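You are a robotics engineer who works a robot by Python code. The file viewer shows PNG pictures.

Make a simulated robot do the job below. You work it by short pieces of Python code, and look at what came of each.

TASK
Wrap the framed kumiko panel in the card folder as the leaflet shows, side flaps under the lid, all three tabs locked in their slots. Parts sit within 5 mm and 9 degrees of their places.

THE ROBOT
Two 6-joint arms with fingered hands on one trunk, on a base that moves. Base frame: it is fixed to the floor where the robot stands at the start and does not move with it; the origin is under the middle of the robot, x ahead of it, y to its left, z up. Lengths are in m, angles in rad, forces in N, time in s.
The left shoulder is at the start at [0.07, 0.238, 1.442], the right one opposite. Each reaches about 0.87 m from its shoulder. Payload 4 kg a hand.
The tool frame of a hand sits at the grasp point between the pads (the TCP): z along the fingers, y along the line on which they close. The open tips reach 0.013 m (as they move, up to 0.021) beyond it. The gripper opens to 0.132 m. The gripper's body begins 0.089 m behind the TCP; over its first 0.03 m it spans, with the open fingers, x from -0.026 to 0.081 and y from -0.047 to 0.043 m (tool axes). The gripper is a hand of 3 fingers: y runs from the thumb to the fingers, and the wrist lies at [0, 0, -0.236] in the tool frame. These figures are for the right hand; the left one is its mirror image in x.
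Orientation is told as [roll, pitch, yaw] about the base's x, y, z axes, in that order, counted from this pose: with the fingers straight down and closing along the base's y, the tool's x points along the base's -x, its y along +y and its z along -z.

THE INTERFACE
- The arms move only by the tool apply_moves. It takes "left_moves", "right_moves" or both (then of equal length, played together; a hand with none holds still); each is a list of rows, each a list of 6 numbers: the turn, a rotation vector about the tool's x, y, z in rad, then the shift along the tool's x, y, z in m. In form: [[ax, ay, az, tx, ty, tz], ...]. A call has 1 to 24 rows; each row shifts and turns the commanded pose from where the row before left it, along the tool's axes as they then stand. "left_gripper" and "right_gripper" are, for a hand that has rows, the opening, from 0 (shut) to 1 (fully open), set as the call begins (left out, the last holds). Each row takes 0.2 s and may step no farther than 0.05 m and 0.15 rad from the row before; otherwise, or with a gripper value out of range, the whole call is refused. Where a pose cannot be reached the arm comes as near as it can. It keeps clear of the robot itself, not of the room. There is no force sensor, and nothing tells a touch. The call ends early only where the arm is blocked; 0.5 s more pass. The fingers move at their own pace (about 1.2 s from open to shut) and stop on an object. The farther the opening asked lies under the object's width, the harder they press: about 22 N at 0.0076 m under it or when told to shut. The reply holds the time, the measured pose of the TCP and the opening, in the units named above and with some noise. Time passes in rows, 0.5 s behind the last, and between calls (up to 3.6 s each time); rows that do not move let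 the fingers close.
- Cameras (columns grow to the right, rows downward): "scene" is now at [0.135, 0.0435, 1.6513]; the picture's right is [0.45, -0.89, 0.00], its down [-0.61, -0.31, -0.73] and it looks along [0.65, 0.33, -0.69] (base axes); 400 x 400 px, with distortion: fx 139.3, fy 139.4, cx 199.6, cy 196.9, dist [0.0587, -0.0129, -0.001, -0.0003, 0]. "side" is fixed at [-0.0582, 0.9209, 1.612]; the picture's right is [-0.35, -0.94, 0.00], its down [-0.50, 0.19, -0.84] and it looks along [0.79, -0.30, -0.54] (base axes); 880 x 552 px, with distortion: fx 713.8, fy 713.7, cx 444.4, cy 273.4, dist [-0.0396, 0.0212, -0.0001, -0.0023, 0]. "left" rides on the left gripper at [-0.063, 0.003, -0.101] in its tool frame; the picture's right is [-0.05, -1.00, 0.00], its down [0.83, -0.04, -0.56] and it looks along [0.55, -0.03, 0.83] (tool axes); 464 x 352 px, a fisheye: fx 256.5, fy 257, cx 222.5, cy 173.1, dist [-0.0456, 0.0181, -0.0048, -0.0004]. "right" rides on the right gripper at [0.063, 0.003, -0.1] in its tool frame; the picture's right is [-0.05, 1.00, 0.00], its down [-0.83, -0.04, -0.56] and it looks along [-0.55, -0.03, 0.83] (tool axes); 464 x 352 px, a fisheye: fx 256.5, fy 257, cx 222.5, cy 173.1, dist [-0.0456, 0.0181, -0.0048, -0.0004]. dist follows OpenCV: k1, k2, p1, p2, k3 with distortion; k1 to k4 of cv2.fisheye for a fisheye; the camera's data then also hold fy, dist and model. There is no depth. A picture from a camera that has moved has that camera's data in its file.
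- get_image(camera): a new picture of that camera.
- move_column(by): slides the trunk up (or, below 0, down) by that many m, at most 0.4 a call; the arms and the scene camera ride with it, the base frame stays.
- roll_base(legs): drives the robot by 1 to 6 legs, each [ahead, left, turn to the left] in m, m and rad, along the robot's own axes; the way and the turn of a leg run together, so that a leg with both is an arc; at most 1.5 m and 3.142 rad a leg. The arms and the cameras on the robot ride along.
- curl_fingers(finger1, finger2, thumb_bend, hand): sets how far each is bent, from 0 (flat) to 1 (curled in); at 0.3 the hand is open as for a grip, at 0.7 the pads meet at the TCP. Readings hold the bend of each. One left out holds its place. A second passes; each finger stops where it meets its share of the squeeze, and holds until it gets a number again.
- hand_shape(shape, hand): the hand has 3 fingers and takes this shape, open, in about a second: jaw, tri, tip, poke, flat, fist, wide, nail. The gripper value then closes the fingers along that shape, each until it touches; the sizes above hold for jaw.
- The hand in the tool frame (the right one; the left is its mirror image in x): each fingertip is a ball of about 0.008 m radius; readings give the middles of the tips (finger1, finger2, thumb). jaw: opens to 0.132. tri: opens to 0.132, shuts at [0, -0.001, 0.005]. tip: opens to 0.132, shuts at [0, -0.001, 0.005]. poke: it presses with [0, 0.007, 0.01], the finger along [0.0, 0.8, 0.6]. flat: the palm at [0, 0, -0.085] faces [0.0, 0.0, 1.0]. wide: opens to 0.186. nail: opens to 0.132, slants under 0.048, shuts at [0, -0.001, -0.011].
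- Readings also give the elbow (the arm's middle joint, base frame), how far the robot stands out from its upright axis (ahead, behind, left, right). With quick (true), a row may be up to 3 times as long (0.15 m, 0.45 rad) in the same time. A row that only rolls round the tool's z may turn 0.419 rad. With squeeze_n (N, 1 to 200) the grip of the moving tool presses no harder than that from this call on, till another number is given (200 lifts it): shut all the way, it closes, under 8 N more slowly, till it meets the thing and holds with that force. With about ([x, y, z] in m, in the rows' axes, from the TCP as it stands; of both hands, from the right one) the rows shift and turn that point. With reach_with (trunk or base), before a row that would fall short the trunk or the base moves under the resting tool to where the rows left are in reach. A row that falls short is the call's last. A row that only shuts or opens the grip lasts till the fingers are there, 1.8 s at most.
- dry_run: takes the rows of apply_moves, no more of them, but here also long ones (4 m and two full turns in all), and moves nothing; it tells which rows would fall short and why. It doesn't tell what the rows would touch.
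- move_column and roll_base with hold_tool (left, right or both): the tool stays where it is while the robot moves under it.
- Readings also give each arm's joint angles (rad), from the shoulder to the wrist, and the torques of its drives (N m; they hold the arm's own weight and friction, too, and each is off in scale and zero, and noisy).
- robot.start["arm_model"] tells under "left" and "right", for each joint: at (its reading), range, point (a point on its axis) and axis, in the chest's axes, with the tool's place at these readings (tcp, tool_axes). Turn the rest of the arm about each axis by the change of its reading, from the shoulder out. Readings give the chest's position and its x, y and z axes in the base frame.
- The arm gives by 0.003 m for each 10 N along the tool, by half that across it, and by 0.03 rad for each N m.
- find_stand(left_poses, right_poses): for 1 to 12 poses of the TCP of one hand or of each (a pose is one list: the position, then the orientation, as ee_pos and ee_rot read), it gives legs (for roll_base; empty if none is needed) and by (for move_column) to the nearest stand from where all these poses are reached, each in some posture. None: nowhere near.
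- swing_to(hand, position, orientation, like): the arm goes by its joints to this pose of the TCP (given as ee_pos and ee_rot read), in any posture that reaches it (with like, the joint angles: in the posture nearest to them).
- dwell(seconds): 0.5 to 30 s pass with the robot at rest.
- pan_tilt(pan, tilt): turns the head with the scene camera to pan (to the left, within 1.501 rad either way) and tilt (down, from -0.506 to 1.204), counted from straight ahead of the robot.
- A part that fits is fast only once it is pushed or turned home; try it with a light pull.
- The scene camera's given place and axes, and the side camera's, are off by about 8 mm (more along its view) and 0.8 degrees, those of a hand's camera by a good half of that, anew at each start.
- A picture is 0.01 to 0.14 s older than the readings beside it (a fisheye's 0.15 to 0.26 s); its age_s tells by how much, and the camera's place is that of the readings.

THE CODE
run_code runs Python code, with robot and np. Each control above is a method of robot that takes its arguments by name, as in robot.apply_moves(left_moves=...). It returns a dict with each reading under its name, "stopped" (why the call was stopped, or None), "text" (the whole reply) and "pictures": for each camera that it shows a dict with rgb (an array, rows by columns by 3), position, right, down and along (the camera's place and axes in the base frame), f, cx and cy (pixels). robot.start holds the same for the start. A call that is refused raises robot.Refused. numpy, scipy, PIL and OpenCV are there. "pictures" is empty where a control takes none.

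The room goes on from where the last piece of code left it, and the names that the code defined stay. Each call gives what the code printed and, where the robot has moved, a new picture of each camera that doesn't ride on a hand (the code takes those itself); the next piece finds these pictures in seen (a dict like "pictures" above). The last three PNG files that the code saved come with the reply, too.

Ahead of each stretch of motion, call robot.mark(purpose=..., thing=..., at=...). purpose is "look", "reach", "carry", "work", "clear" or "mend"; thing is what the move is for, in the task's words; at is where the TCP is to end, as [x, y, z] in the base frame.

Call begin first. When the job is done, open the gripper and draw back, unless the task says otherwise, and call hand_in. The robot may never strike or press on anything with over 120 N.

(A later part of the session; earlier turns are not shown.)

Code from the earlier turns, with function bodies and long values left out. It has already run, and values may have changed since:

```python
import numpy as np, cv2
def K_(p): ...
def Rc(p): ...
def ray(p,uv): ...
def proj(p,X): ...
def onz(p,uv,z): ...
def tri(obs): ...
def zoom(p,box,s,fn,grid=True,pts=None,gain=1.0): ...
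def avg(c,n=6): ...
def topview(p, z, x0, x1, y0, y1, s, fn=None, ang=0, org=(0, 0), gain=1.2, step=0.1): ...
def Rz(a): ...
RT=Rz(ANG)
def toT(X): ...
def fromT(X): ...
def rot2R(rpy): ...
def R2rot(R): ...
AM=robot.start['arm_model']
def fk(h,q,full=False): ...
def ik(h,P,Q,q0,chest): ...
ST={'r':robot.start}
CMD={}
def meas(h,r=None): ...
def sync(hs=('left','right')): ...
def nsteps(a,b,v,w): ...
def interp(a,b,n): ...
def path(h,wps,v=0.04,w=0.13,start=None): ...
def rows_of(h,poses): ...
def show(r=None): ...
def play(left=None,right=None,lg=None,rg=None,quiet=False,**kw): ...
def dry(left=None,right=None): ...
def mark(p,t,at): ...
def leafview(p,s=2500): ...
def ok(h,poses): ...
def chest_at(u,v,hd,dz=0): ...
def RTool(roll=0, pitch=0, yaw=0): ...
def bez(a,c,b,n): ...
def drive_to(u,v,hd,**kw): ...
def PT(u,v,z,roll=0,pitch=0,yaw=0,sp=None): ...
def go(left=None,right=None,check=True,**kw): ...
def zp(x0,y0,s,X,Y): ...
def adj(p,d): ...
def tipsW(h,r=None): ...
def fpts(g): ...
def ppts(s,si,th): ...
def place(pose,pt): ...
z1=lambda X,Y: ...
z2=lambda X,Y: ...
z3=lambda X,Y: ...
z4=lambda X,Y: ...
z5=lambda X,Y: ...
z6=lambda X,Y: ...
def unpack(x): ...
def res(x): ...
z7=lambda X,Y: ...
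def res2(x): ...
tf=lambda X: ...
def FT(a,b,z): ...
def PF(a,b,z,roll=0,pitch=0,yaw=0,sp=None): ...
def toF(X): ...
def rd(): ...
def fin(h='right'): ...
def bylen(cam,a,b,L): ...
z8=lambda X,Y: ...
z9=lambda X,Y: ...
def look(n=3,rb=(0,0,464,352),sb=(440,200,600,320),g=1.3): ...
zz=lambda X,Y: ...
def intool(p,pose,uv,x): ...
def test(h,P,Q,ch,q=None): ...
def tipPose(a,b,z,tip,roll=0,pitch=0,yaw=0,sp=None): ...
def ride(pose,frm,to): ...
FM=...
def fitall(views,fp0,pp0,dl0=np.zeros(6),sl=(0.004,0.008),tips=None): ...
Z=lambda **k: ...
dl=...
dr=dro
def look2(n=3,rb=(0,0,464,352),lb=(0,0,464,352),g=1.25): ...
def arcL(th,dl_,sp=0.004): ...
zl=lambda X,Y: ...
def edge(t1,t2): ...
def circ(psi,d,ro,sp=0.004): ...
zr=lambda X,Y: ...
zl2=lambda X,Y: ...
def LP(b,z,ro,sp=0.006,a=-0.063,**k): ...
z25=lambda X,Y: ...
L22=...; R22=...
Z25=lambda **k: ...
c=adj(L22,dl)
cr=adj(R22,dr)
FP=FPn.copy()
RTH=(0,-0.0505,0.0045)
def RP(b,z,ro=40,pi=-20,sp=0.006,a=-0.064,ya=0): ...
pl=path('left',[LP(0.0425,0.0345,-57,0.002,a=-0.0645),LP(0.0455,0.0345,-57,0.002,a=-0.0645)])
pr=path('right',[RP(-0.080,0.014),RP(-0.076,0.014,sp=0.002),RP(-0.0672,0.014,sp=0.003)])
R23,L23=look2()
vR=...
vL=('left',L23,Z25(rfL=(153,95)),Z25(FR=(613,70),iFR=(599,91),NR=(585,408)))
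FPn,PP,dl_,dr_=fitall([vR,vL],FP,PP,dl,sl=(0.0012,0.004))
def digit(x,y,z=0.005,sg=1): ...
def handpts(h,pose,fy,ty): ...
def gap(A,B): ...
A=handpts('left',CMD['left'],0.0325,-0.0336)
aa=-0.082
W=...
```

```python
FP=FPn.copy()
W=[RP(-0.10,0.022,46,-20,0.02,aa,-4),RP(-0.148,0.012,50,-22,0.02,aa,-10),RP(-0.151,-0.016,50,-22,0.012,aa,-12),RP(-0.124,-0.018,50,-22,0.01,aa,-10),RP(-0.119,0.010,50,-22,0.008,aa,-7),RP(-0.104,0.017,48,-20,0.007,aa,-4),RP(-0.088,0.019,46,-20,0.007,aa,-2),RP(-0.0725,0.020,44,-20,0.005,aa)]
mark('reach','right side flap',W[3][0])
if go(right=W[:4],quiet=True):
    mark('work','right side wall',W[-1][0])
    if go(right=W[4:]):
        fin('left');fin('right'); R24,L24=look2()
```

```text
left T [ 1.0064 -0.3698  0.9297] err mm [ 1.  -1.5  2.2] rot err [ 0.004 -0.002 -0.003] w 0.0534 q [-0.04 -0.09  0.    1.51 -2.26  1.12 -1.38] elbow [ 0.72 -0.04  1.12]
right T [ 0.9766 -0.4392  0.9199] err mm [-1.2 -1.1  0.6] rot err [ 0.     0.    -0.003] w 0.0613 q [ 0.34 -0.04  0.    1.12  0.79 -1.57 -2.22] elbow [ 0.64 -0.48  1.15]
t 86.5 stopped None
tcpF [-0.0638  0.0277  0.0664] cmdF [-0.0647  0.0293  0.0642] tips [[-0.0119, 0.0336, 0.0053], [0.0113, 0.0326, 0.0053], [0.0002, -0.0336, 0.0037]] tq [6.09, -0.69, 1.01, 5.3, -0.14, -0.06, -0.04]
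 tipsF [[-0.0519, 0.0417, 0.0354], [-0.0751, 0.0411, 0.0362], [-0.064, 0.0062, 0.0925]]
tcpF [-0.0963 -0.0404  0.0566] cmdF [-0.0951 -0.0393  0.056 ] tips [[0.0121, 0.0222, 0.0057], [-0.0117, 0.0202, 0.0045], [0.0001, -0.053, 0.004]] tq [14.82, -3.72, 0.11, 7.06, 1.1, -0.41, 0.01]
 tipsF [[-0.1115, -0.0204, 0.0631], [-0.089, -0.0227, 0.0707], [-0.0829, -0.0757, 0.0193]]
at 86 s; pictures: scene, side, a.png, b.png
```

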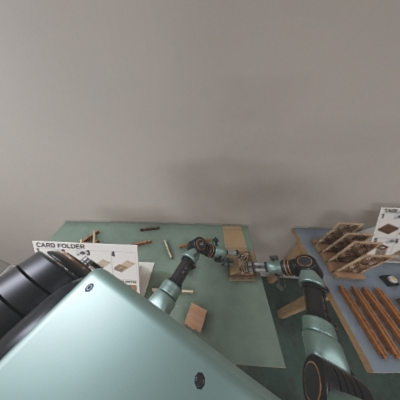

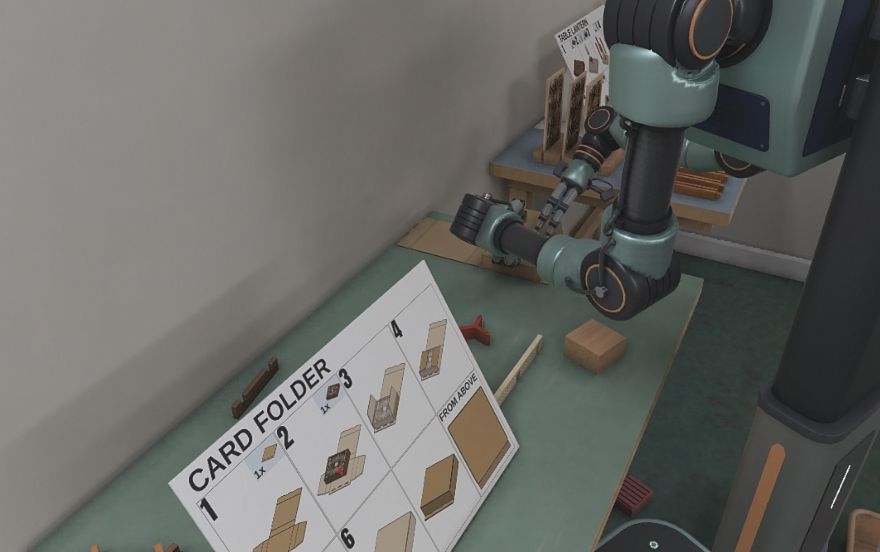

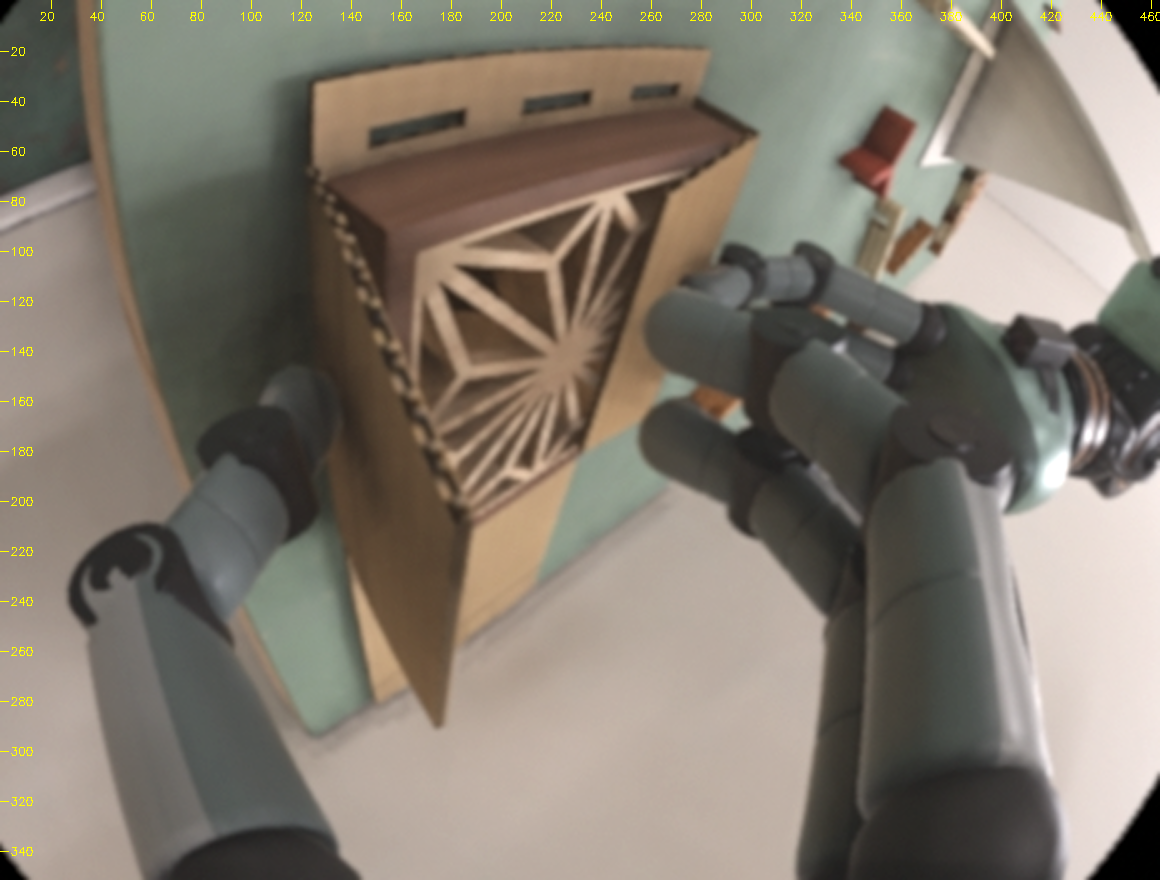

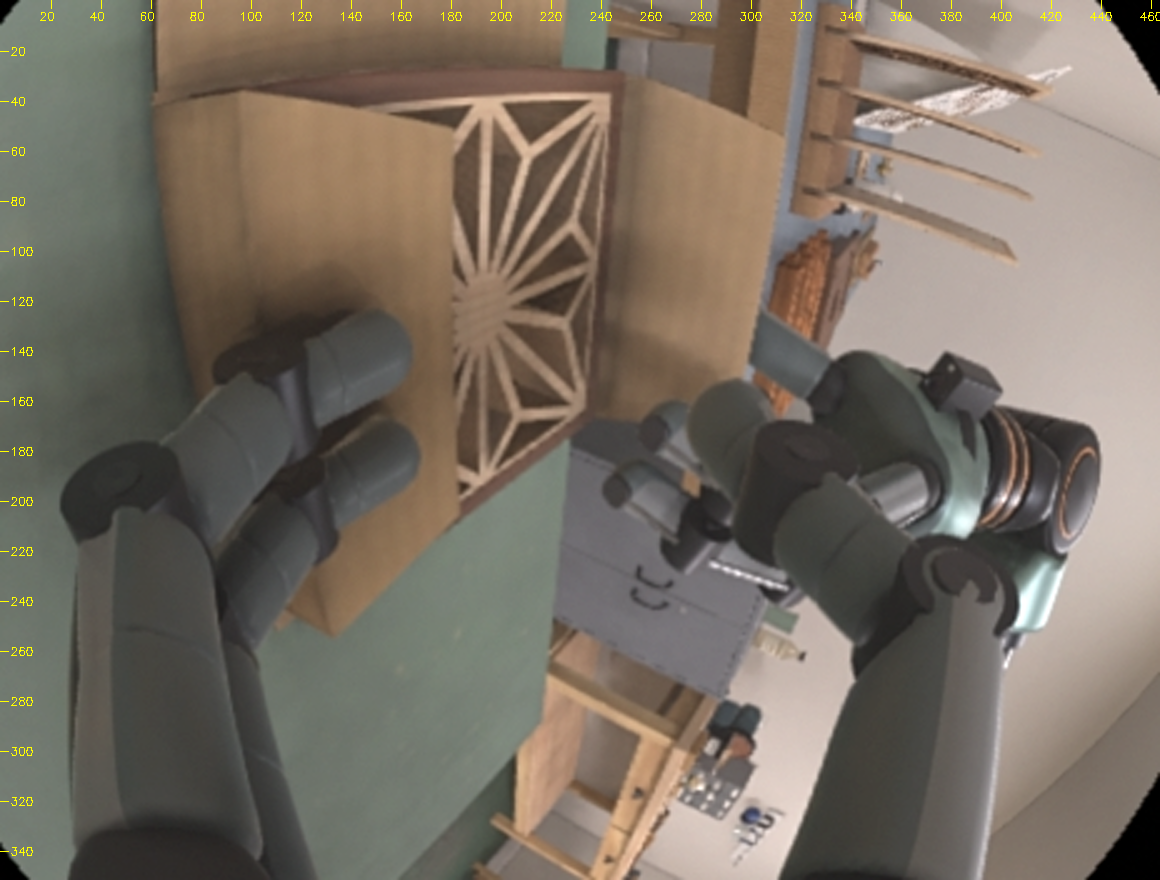

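```python
c=adj(L24,dl); cr=adj(R24,dr)
print('FR',toF(tri([(c,z25(623,72)),(cr,z25(440,540))])[0]).round(4))
print('tip',toF(tri([(c,z25(786,140)),(cr,z25(443,729))])[0]).round(4))
print('lip',bylen(cr,z25(314,84),z25(709,47),0.1276).round(4), toF(onz(cr,[z25(314,84),z25(709,47)],0.8633)).round(4))
mark('work','right side wall',RP(-0.066,0.017,44,-20,0.003,aa)[0])
if go(right=[RP(-0.0705,0.0165,44,-20,0.003,aa),RP(-0.0665,0.017,44,-20,0.003,aa)]):
    fin('left');fin('right'); R25,L25=look2()
```

```text
FR [-0.0052 -0.0441  0.0312]
tip [-0.0159 -0.0795  0.0743]
lip [[-0.137  -0.0595 -0.0032]
 [-0.1395  0.0681 -0.0032]] [[-0.1381 -0.061   0.    ]
 [-0.1406  0.0628  0.    ]]
left T [ 1.0065 -0.37    0.9297] err mm [ 1.  -1.7  2.2] rot err [ 0.009 -0.003 -0.005] w 0.0538 q [-0.04 -0.09  0.    1.51 -2.26  1.12 -1.38] elbow [ 0.72 -0.04  1.12]
right T [ 0.9774 -0.4355  0.9163] err mm [-0.1 -3.5 -0. ] rot err [-0.003 -0.    -0.006] w 0.062 q [ 0.33 -0.04  0.    1.12  0.78 -1.56 -2.22] elbow [ 0.64 -0.48  1.15]
t 87.5 stopped None
tcpF [-0.0638  0.0276  0.0664] cmdF [-0.0647  0.0293  0.0642] tips [[-0.012, 0.0343, 0.005], [0.0117, 0.0343, 0.0047], [0.0002, -0.0336, 0.0037]] tq [5.11, -1.54, 0.56, 5.99, -0.05, 0.06, 0.1]
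 tipsF [[-0.0517, 0.0424, 0.0351], [-0.0754, 0.0426, 0.0352], [-0.0641, 0.006, 0.0924]]
tcpF [-0.0953 -0.0368  0.053 ] cmdF [-0.0951 -0.0333  0.053 ] tips [[0.0121, 0.0222, 0.0057], [-0.0117, 0.0202, 0.0045], [-0.0008, -0.0544, 0.004]] tq [13.91, -6.61, 0.08, 6.94, 1.38, -0.51, -0.01]
 tipsF [[-0.1105, -0.0167, 0.0594], [-0.0879, -0.0191, 0.0671], [-0.0809, -0.0733, 0.0152]]
at 87 s; pictures: scene, side, a.png, b.png
```

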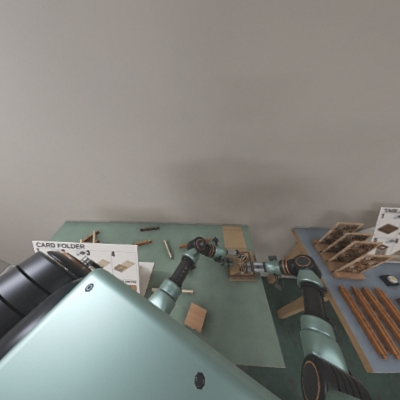

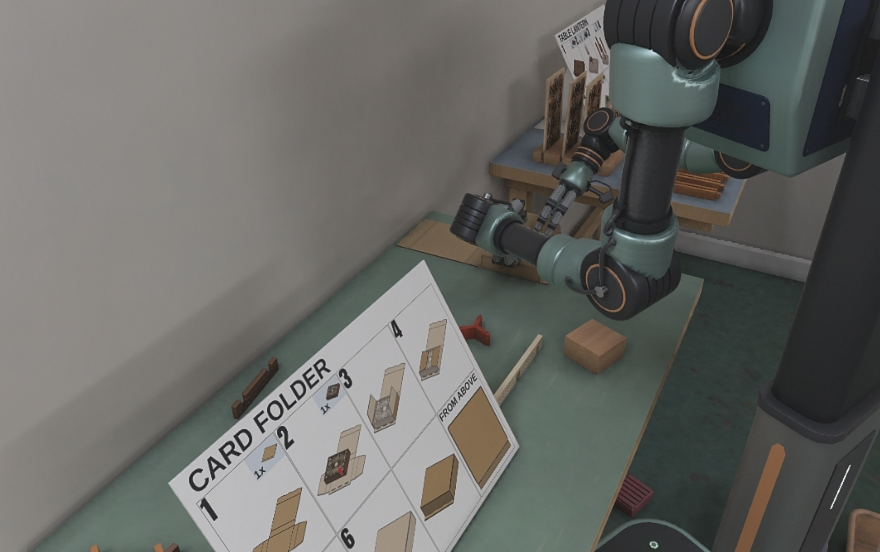

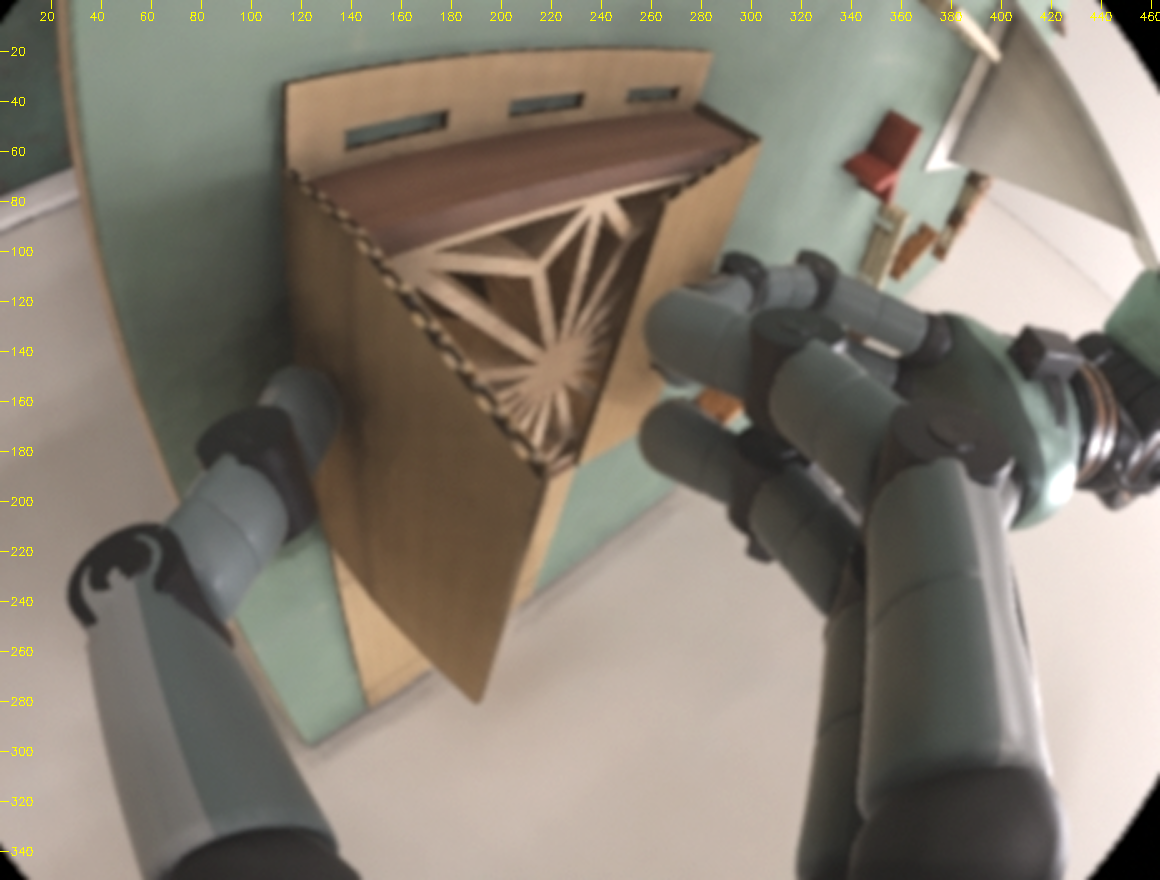

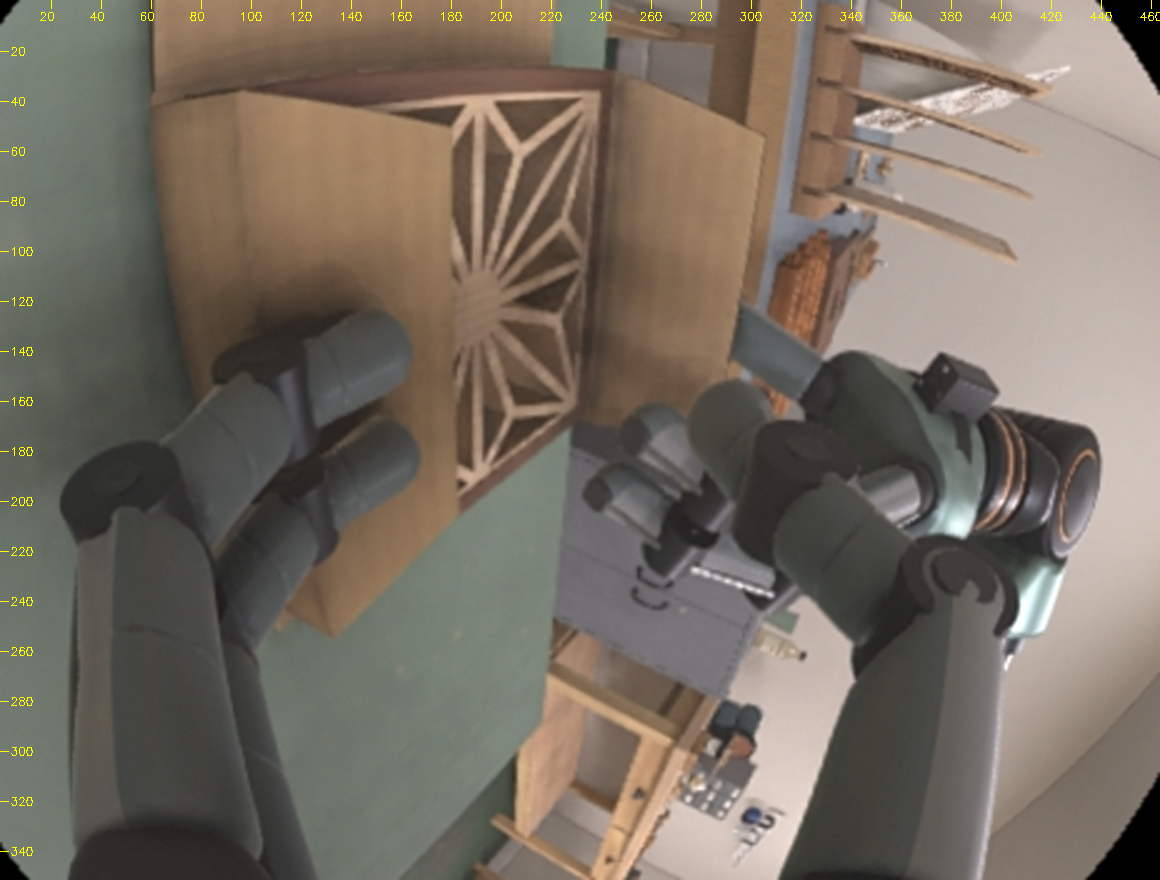

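```python
c=adj(L25,dl); cr=adj(R25,dr); print('tip',toF(tri([(c,z25(763,137)),(cr,z25(482,703))])[0]).round(4))
aa=-0.088
W=[RP(-0.088,0.022,44,-20,0.012,aa),RP(-0.106,0.043,44,-20,0.014,aa),RP(-0.094,0.051,44,-20,0.008,aa),RP(-0.081,0.0545,44,-20,0.008,aa),RP(-0.061,0.054,44,-20,0.008,aa),RP(-0.049,0.047,44,-20,0.007,aa),RP(-0.043,0.0355,44,-20,0.006,aa)]
A=handpts('left',meas('left'),0.034,-0.0336)
print([round(gap(A,handpts('right',w,0.021,-0.0505)),3) for w in W])
```

```text
tip [-0.015  -0.0629  0.0724]
[np.float64(0.038), np.float64(0.05), np.float64(0.041), np.float64(0.031), np.float64(0.019), np.float64(0.014), np.float64(0.015)]
at 87 s; pictures: none, as the robot has not moved
```

```python
mark('work','right side flap',W[-1][0])
if go(right=W):
    fin('left');fin('right'); R26,L26=look2()
```

```text
left T [ 1.0068 -0.3684  0.9304] err mm [ 1.3 -0.1  2.9] rot err [ 0.006 -0.004 -0.005] w 0.0538 q [-0.04 -0.09  0.    1.51 -2.26  1.12 -1.38] elbow [ 0.72 -0.04  1.12]
right T [ 0.9711 -0.4109  0.9368] err mm [ 0.5 -2.1  2. ] rot err [-0.002 -0.002 -0.002] w 0.0576 q [ 0.26 -0.09  0.    1.27  0.74 -1.61 -2.15] elbow [ 0.63 -0.46  1.14]
t 90.9 stopped None
tcpF [-0.0634  0.0292  0.0671] cmdF [-0.0647  0.0293  0.0642] tips [[-0.012, 0.0343, 0.005], [0.0117, 0.0343, 0.0047], [0.0002, -0.0336, 0.0037]] tq [6.25, -1.29, 0.61, 4.99, -0.01, 0.02, -0.07]
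 tipsF [[-0.0513, 0.0439, 0.0357], [-0.075, 0.0441, 0.0358], [-0.0637, 0.0076, 0.0931]]
tcpF [-0.1007 -0.0119  0.0735] cmdF [-0.1011 -0.0098  0.0715] tips [[0.0121, 0.0222, 0.0057], [-0.0117, 0.0202, 0.0045], [0.0003, -0.0494, 0.0036]] tq [10.81, -3.66, 0.11, 5.62, 0.26, -0.27, 0.03]
 tipsF [[-0.1159, 0.008, 0.0799], [-0.0934, 0.0057, 0.0876], [-0.0884, -0.0451, 0.0388]]
at 91 s; pictures: scene, side, a.png, b.png
```

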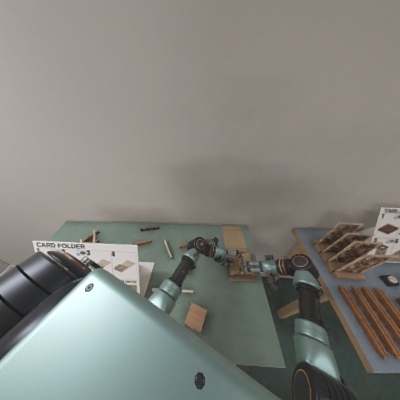

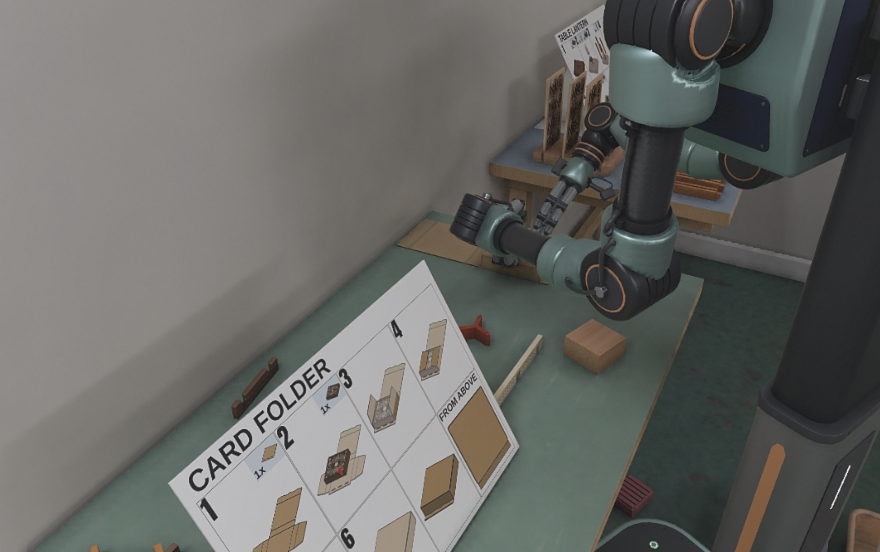

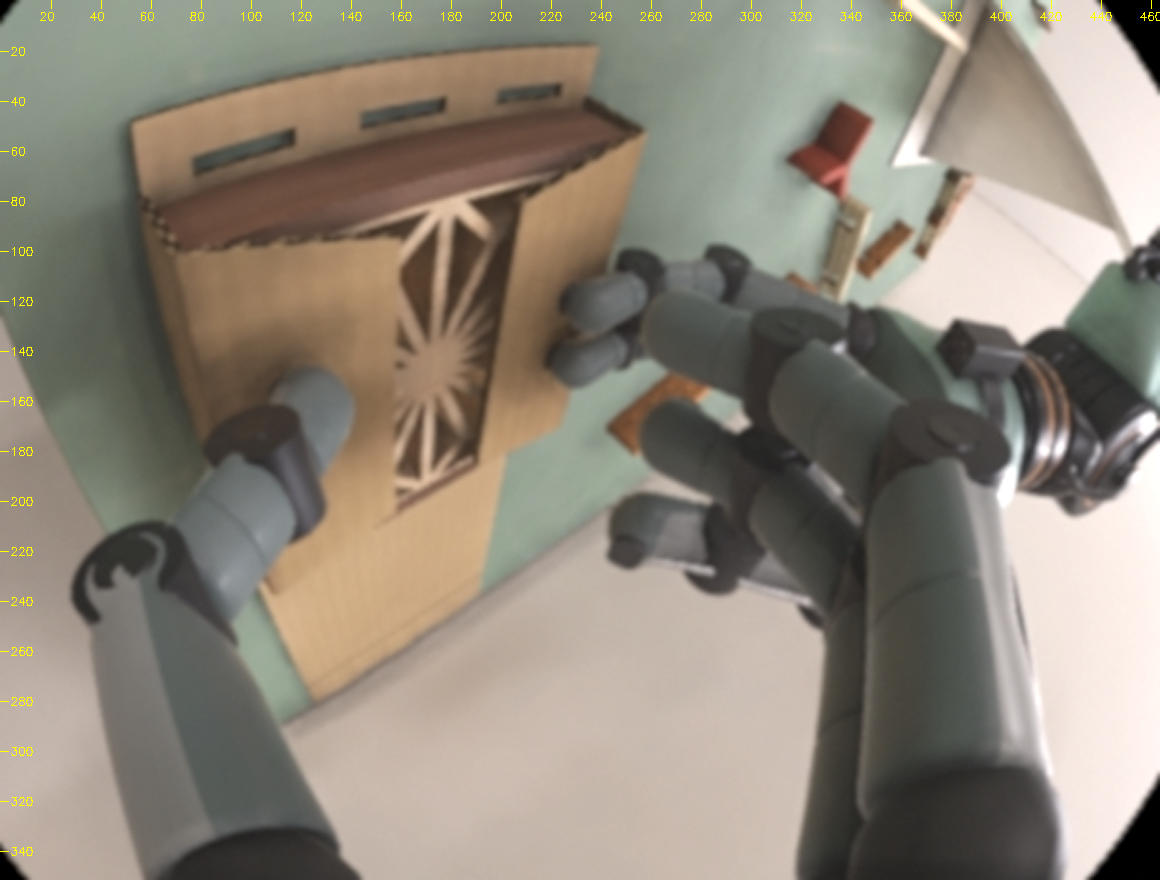

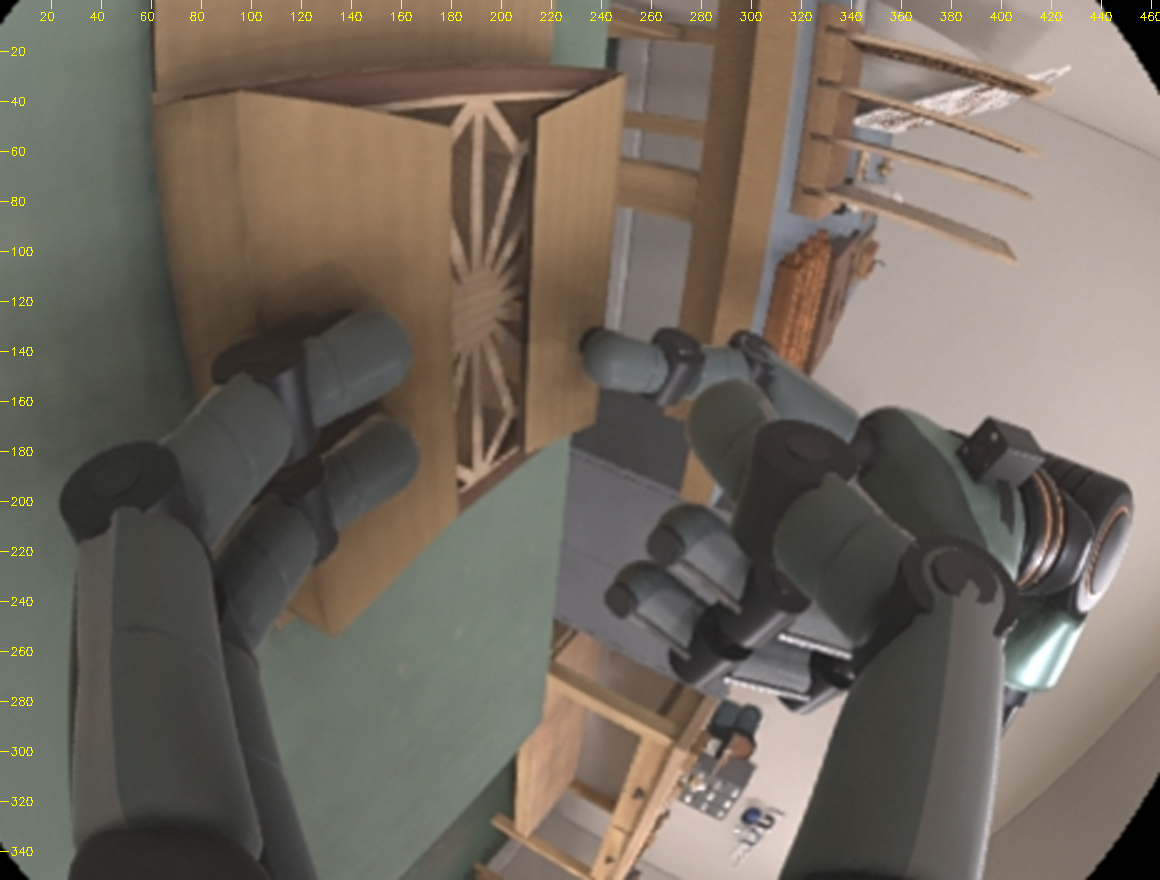

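```python
import inspect
look2()
```

```text
at 91 s; pictures: a.png, b.png
```

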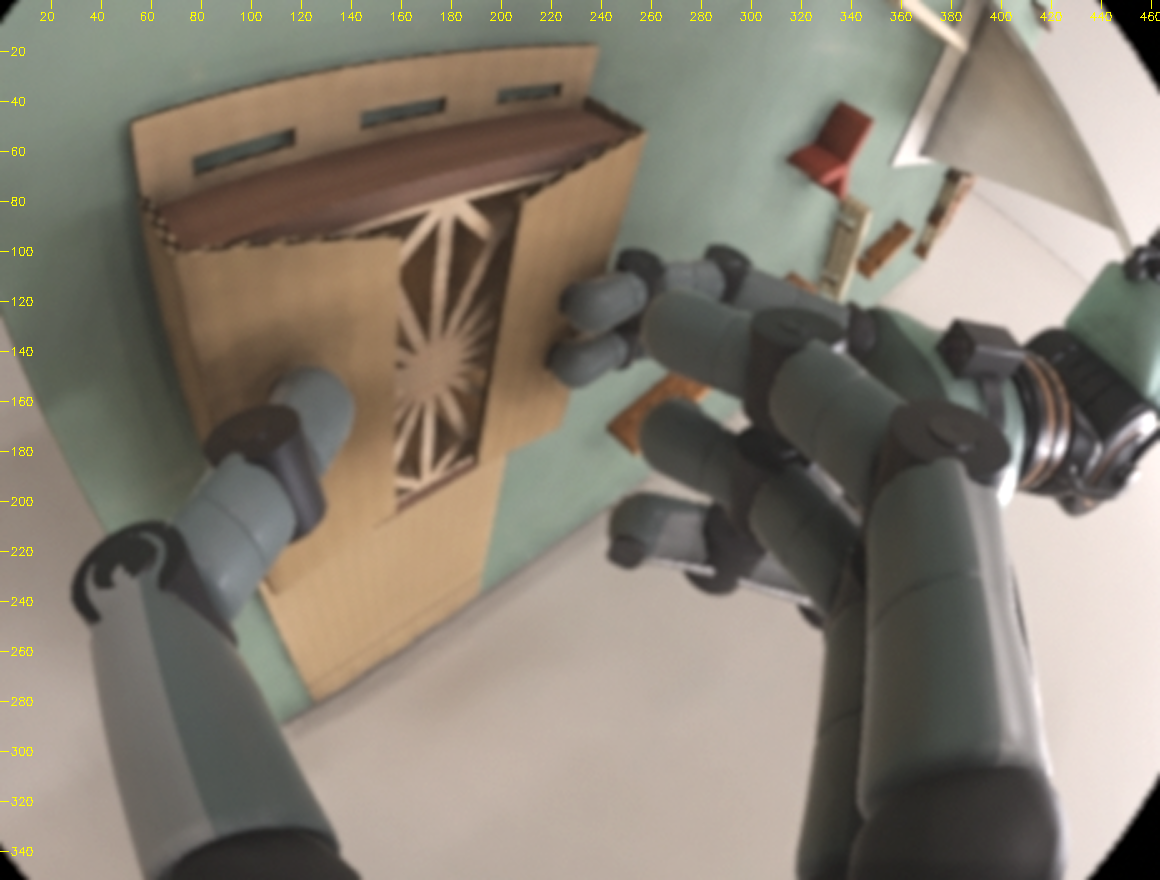

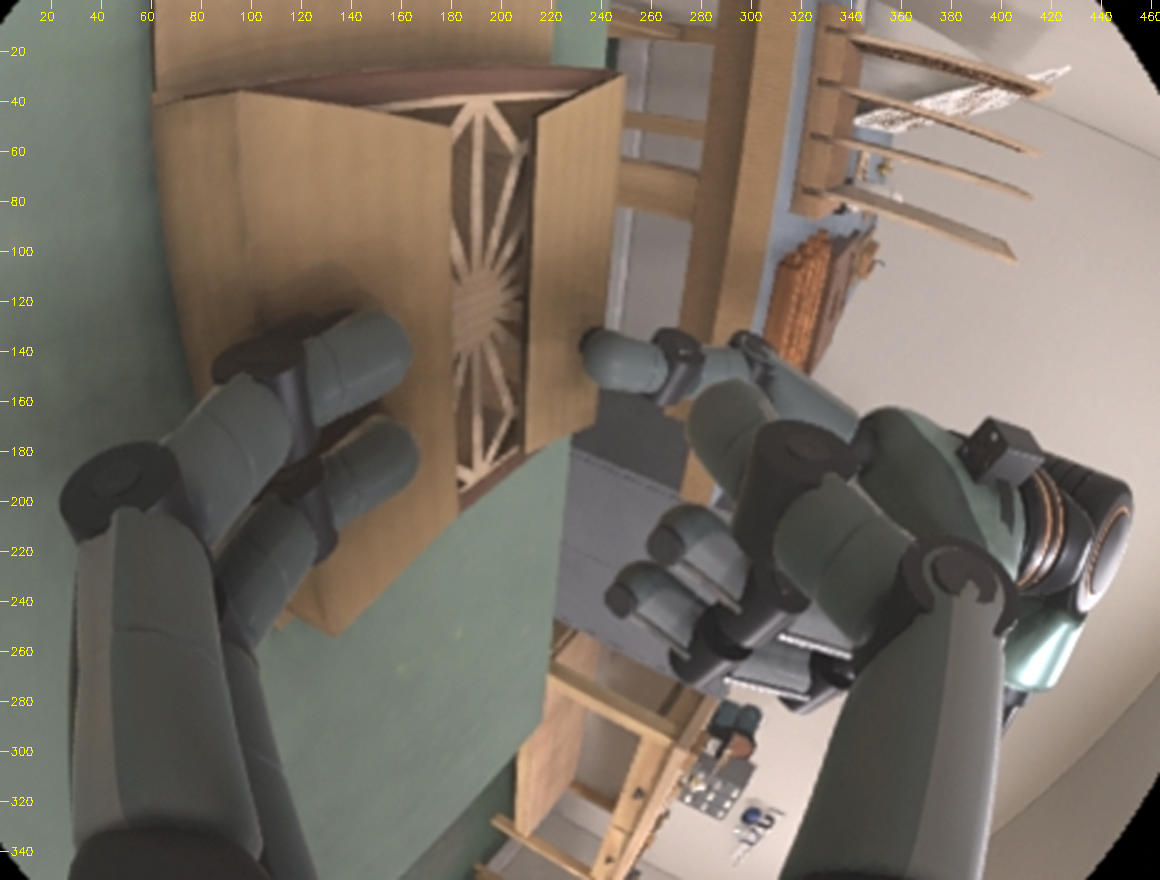

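```python
S=avg('scene',4); D=avg('side',3)
zoom(S,(100,100,300,300),5,'a.png',gain=1.2); zoom(D,(0,0,880,552),1.3,'b.png')
show(); fin('left'); fin('right'); print(ST['r'].keys()); print(ST['r']['text'])
```

```text
left T [ 1.0068 -0.3684  0.9304] err mm [ 1.3 -0.1  2.9] rot err [ 0.006 -0.004 -0.005] w 0.0538 q [-0.04 -0.09  0.    1.51 -2.26  1.12 -1.38] elbow [ 0.72 -0.04  1.12]
right T [ 0.9711 -0.4109  0.9368] err mm [ 0.5 -2.1  2. ] rot err [-0.002 -0.002 -0.002] w 0.0576 q [ 0.26 -0.09  0.    1.27  0.74 -1.61 -2.15] elbow [ 0.63 -0.46  1.14]
t 90.9 stopped None
tcpF [-0.0634  0.0292  0.0671] cmdF [-0.0647  0.0293  0.0642] tips [[-0.012, 0.0343, 0.005], [0.0117, 0.0343, 0.0047], [0.0002, -0.0336, 0.0037]] tq [6.25, -1.29, 0.61, 4.99, -0.01, 0.02, -0.07]
 tipsF [[-0.0513, 0.0439, 0.0357], [-0.075, 0.0441, 0.0358], [-0.0637, 0.0076, 0.0931]]
tcpF [-0.1007 -0.0119  0.0735] cmdF [-0.1011 -0.0098  0.0715] tips [[0.0121, 0.0222, 0.0057], [-0.0117, 0.0202, 0.0045], [0.0003, -0.0494, 0.0036]] tq [10.81, -3.66, 0.11, 5.62, 0.26, -0.27, 0.03]
 tipsF [[-0.1159, 0.008, 0.0799], [-0.0934, 0.0057, 0.0876], [-0.0884, -0.0451, 0.0388]]
dict_keys(['stopped', 'text', 'time', 'left_ee_pos', 'left_ee_rot', 'left_width', 'left_shape', 'left_bend', 'left_fingertips', 'left_joint angles', 'left_joint torques', 'left_elbow', 'right_ee_pos', 'right_ee_rot', 'right_width', 'right_shape', 'right_bend', 'right_fingertips', 'right_joint angles', 'right_joint torques', 'right_elbow', "right joints allow a turn about the tool's z of", 'trunk travel left (down, up)', 'robot x, y, heading', 'stands out', 'chest position', 'chest axes', 'head pan, tilt', 'pictures'])
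time: 90.9
left_ee_pos: [1.0048, 0.3737, 0.9304]
left_ee_rot: [-0.989, -0.004, 0.746]
left_width: 0.0538
left_shape: fingers
left_bend: [0.54, 0.54, 0.55]
left_fingertips: [[-0.012, 0.0343, 0.005], [0.0117, 0.0343, 0.0047], [0.0002, -0.0336, 0.0037]]
left_joint angles: [-0.037, -0.091, 0.0, 1.511, -2.264, 1.121, -1.384]
left_joint torques: [6.25, -1.29, 0.61, 4.99, -0.01, 0.02, -0.07]
left_elbow: [0.5701, 0.436, 1.1191]
right_ee_pos: [1.0053, 0.3182, 0.9368]
right_ee_rot: [0.766, -0.351, 0.744]
right_width: 0.0576
right_shape: fingers
right_bend: [0.62, 0.62, 0.46]
right_fingertips: [[0.0121, 0.0222, 0.0057], [-0.0117, 0.0202, 0.0045], [0.0003, -0.0494, 0.0036]]
right_joint angles: [0.26, -0.089, 0.0, 1.269, 0.738, -1.614, -2.154]
right_joint torques: [10.81, -3.66, 0.11, 5.62, 0.26, -0.27, 0.03]
right_elbow: [0.772, 0.0608, 1.1401]
right joints allow a turn about the tool's z of: [5.061, -0.698]
trunk travel left (down, up): [-0.886, 0.054]
robot x, y, heading: [0.54, 0.2092, 0.283]
stands out: [0.537, 0.247, 0.297, 0.297]
chest position: [0.5412, 0.2136, 1.4403]
chest axes: [[0.9619, 0.2733, -0.0011], [-0.2733, 0.9619, 0.0], [0.0011, 0.0003, 1.0]]
head pan, tilt: [0.468, 0.754]
at 91 s; pictures: a.png, b.png
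```

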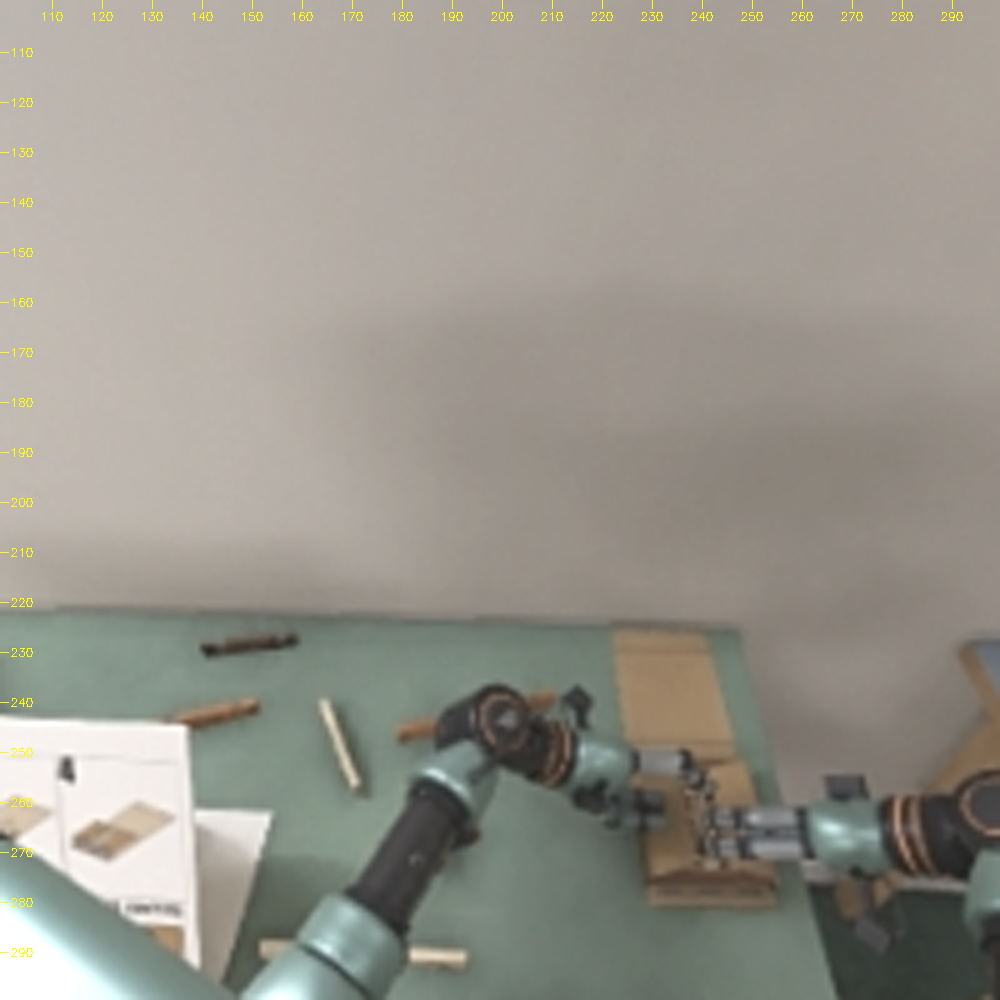

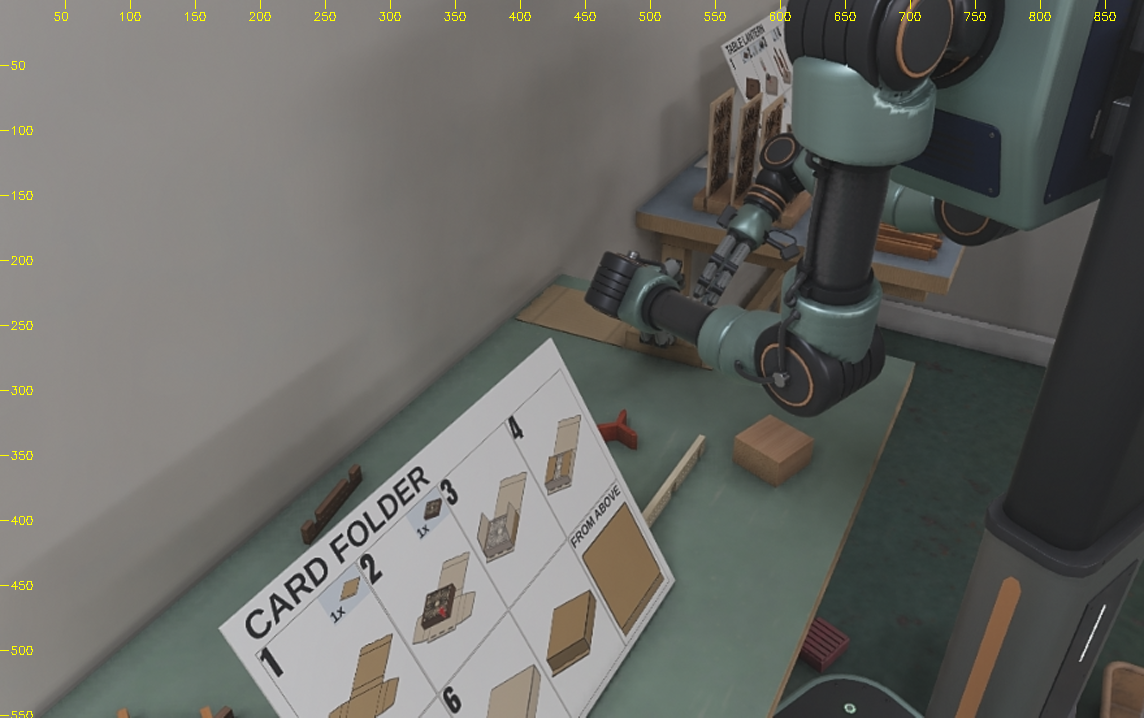

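```python
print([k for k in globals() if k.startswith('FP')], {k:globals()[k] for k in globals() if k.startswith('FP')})
print(np.array(AM['right']['range']), np.array(AM['left']['range']))
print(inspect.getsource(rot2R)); print(FM.keys()); print({k:np.round(v,4).tolist() for k,v in FM.items()})
def rotF(fp,psi,piv=(-0.063,0.044),d=(0,0)):
    p=fp[:3]+Rz(fp[3])@np.array([piv[0],piv[1],0]); o=p+Rz(psi)@(fp[:3]-p)+Rz(fp[3])@np.array([d[0],d[1],0]); return np.r_[o,fp[3]+psi]
def Rax(z,y):
    z=np.array(z,float); z/=np.linalg.norm(z); y=np.array(y,float); y-=z*(y@z); y/=np.linalg.norm(y); return np.c_[np.cross(y,z),y,z]
def hand(r,az,rho,h='right'):
    # r: lean from vertical, az: heading of the fingers (0=+a, 90=+b), rho: roll about z from 'y up'
    r,az,rho=np.radians([r,az,rho]); z=[np.sin(r)*np.cos(az),np.sin(r)*np.sin(az),-np.cos(r)]
    return Rax(z,[0,0,1])@Rz(rho)
def PP_(fp,p,RF,tip,sp=None):
    R=RT@Rz(fp[3])@RF; P=fromT(fp[:3]+Rz(fp[3])@np.array(p))-R@np.array(tip); return (P,R,sp) if sp else (P,R)
ch0=(np.array(ST['r']['chest position']),np.array(ST['r']['chest axes']).T)
print(ch0)
def RFof(pose,fp=None):
    fp=FP if fp is None else fp; return (RT@Rz(fp[3])).T@pose[1]
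print(RFof(CMD['right']).round(2)); print(RFof(CMD['left']).round(2)); print(hand(60,90,0).round(2)); print(hand(60,90,-90).round(2))
F2=rotF(FP,np.radians(-26))
TH=lambda y:(0,-y,0.0045)
keys=[('hook0',FP,(0.011,-0.062,0.016),hand(58,78,0),TH(0.021)),
('hook1',F2,(0.011,-0.062,0.016),hand(58,78,0),TH(0.021)),
('under',F2,(0.125,-0.05,-0.014),hand(60,60,0),TH(0.034)),
('under45',F2,(0.125,-0.05,-0.014),hand(60,45,0),TH(0.034)),
('mid',F2,(0.09,-0.045,0.08),hand(65,70,-50),TH(0.05)),
('cap',F2,(-0.10,-0.045,0.037),hand(60,90,-125),(0.012,0.074,0.005))]
for dz in (0,-0.08,-0.14):
    print('dz',dz); q=None
    ch=(ch0[0]+[0,0,dz],ch0[1])
    for n,fp,p,RF,tip in keys:
        P,Q=PP_(fp,p,RF,tip); print(n,end=' '); q=test('right',P,Q,ch,q)
    test('left',*CMD['left'],ch)
```

```text
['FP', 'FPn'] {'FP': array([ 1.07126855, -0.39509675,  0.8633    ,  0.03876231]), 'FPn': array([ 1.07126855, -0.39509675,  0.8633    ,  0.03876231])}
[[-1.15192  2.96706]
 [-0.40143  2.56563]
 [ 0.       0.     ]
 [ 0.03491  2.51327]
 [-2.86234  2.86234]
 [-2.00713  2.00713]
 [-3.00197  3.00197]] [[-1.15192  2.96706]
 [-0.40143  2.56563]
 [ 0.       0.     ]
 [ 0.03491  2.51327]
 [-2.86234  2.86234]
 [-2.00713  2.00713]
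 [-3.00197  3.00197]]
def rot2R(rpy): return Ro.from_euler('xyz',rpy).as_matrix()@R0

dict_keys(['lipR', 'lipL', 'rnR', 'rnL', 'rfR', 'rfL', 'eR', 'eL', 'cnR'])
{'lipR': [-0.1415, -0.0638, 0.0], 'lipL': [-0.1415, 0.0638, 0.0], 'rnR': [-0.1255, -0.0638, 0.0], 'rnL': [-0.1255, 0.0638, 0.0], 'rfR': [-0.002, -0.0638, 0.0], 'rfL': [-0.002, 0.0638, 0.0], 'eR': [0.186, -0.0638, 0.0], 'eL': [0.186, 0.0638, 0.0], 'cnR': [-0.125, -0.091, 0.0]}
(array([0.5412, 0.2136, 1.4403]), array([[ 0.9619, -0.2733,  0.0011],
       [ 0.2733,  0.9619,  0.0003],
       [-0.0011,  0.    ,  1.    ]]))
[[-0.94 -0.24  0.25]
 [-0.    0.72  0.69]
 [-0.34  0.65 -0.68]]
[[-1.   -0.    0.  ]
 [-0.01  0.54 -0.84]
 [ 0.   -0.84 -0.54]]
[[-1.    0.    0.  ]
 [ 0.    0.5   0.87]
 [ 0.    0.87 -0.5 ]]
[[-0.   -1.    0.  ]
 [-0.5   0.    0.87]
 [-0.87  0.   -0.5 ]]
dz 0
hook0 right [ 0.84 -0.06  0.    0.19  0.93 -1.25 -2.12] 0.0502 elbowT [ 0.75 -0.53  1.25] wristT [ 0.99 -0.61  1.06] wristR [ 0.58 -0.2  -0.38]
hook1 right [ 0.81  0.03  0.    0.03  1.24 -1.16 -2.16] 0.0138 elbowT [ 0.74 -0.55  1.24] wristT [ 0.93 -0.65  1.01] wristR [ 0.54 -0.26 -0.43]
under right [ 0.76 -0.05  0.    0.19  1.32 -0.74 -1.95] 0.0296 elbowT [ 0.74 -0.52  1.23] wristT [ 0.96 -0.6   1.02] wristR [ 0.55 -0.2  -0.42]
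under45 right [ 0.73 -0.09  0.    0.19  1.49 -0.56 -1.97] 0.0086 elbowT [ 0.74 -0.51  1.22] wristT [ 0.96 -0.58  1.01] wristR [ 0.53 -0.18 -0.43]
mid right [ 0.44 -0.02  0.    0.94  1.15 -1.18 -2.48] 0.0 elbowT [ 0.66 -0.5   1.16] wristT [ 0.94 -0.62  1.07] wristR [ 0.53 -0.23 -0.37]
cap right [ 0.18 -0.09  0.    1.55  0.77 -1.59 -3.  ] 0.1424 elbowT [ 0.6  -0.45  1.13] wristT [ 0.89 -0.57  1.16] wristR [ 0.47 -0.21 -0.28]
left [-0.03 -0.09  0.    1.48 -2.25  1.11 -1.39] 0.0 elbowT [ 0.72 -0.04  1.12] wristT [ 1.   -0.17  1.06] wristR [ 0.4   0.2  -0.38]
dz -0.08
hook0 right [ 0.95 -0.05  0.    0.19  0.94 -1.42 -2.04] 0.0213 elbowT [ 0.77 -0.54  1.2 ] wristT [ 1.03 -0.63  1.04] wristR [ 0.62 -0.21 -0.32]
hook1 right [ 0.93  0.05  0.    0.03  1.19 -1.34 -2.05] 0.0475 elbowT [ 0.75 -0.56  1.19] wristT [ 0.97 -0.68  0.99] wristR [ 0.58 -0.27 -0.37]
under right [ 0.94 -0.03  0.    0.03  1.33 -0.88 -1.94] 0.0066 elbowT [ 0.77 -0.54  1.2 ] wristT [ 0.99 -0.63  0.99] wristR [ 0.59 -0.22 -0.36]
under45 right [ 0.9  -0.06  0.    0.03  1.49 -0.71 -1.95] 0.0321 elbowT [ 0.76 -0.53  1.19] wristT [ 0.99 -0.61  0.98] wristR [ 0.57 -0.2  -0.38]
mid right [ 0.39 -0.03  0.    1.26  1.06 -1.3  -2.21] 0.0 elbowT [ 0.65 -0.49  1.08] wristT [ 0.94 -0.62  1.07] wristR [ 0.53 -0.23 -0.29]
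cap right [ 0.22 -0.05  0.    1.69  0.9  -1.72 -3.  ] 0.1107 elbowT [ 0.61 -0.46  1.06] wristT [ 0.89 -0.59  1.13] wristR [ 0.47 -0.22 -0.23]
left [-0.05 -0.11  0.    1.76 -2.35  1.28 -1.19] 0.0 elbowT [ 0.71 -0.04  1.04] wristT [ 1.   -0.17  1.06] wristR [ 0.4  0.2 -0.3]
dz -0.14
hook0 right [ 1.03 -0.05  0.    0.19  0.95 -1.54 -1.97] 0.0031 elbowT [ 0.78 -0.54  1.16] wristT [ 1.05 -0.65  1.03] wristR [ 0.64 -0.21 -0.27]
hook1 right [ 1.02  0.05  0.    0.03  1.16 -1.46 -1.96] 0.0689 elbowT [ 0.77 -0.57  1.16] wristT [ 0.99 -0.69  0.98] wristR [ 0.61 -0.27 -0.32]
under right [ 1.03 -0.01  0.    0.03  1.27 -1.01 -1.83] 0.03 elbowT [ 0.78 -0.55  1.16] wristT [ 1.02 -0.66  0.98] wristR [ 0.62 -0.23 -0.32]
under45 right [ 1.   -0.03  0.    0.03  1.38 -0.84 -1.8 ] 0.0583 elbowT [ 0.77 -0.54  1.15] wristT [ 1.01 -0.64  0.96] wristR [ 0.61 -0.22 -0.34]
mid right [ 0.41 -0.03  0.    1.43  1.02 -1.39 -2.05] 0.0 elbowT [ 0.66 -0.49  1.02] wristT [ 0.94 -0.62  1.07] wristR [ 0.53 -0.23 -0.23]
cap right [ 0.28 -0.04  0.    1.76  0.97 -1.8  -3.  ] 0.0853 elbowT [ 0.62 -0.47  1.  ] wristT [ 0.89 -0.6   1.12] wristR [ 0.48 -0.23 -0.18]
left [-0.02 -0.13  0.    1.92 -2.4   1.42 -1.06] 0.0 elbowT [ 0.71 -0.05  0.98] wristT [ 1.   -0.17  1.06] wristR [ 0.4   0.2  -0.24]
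at 91 s; pictures: none, as the robot has not moved
```

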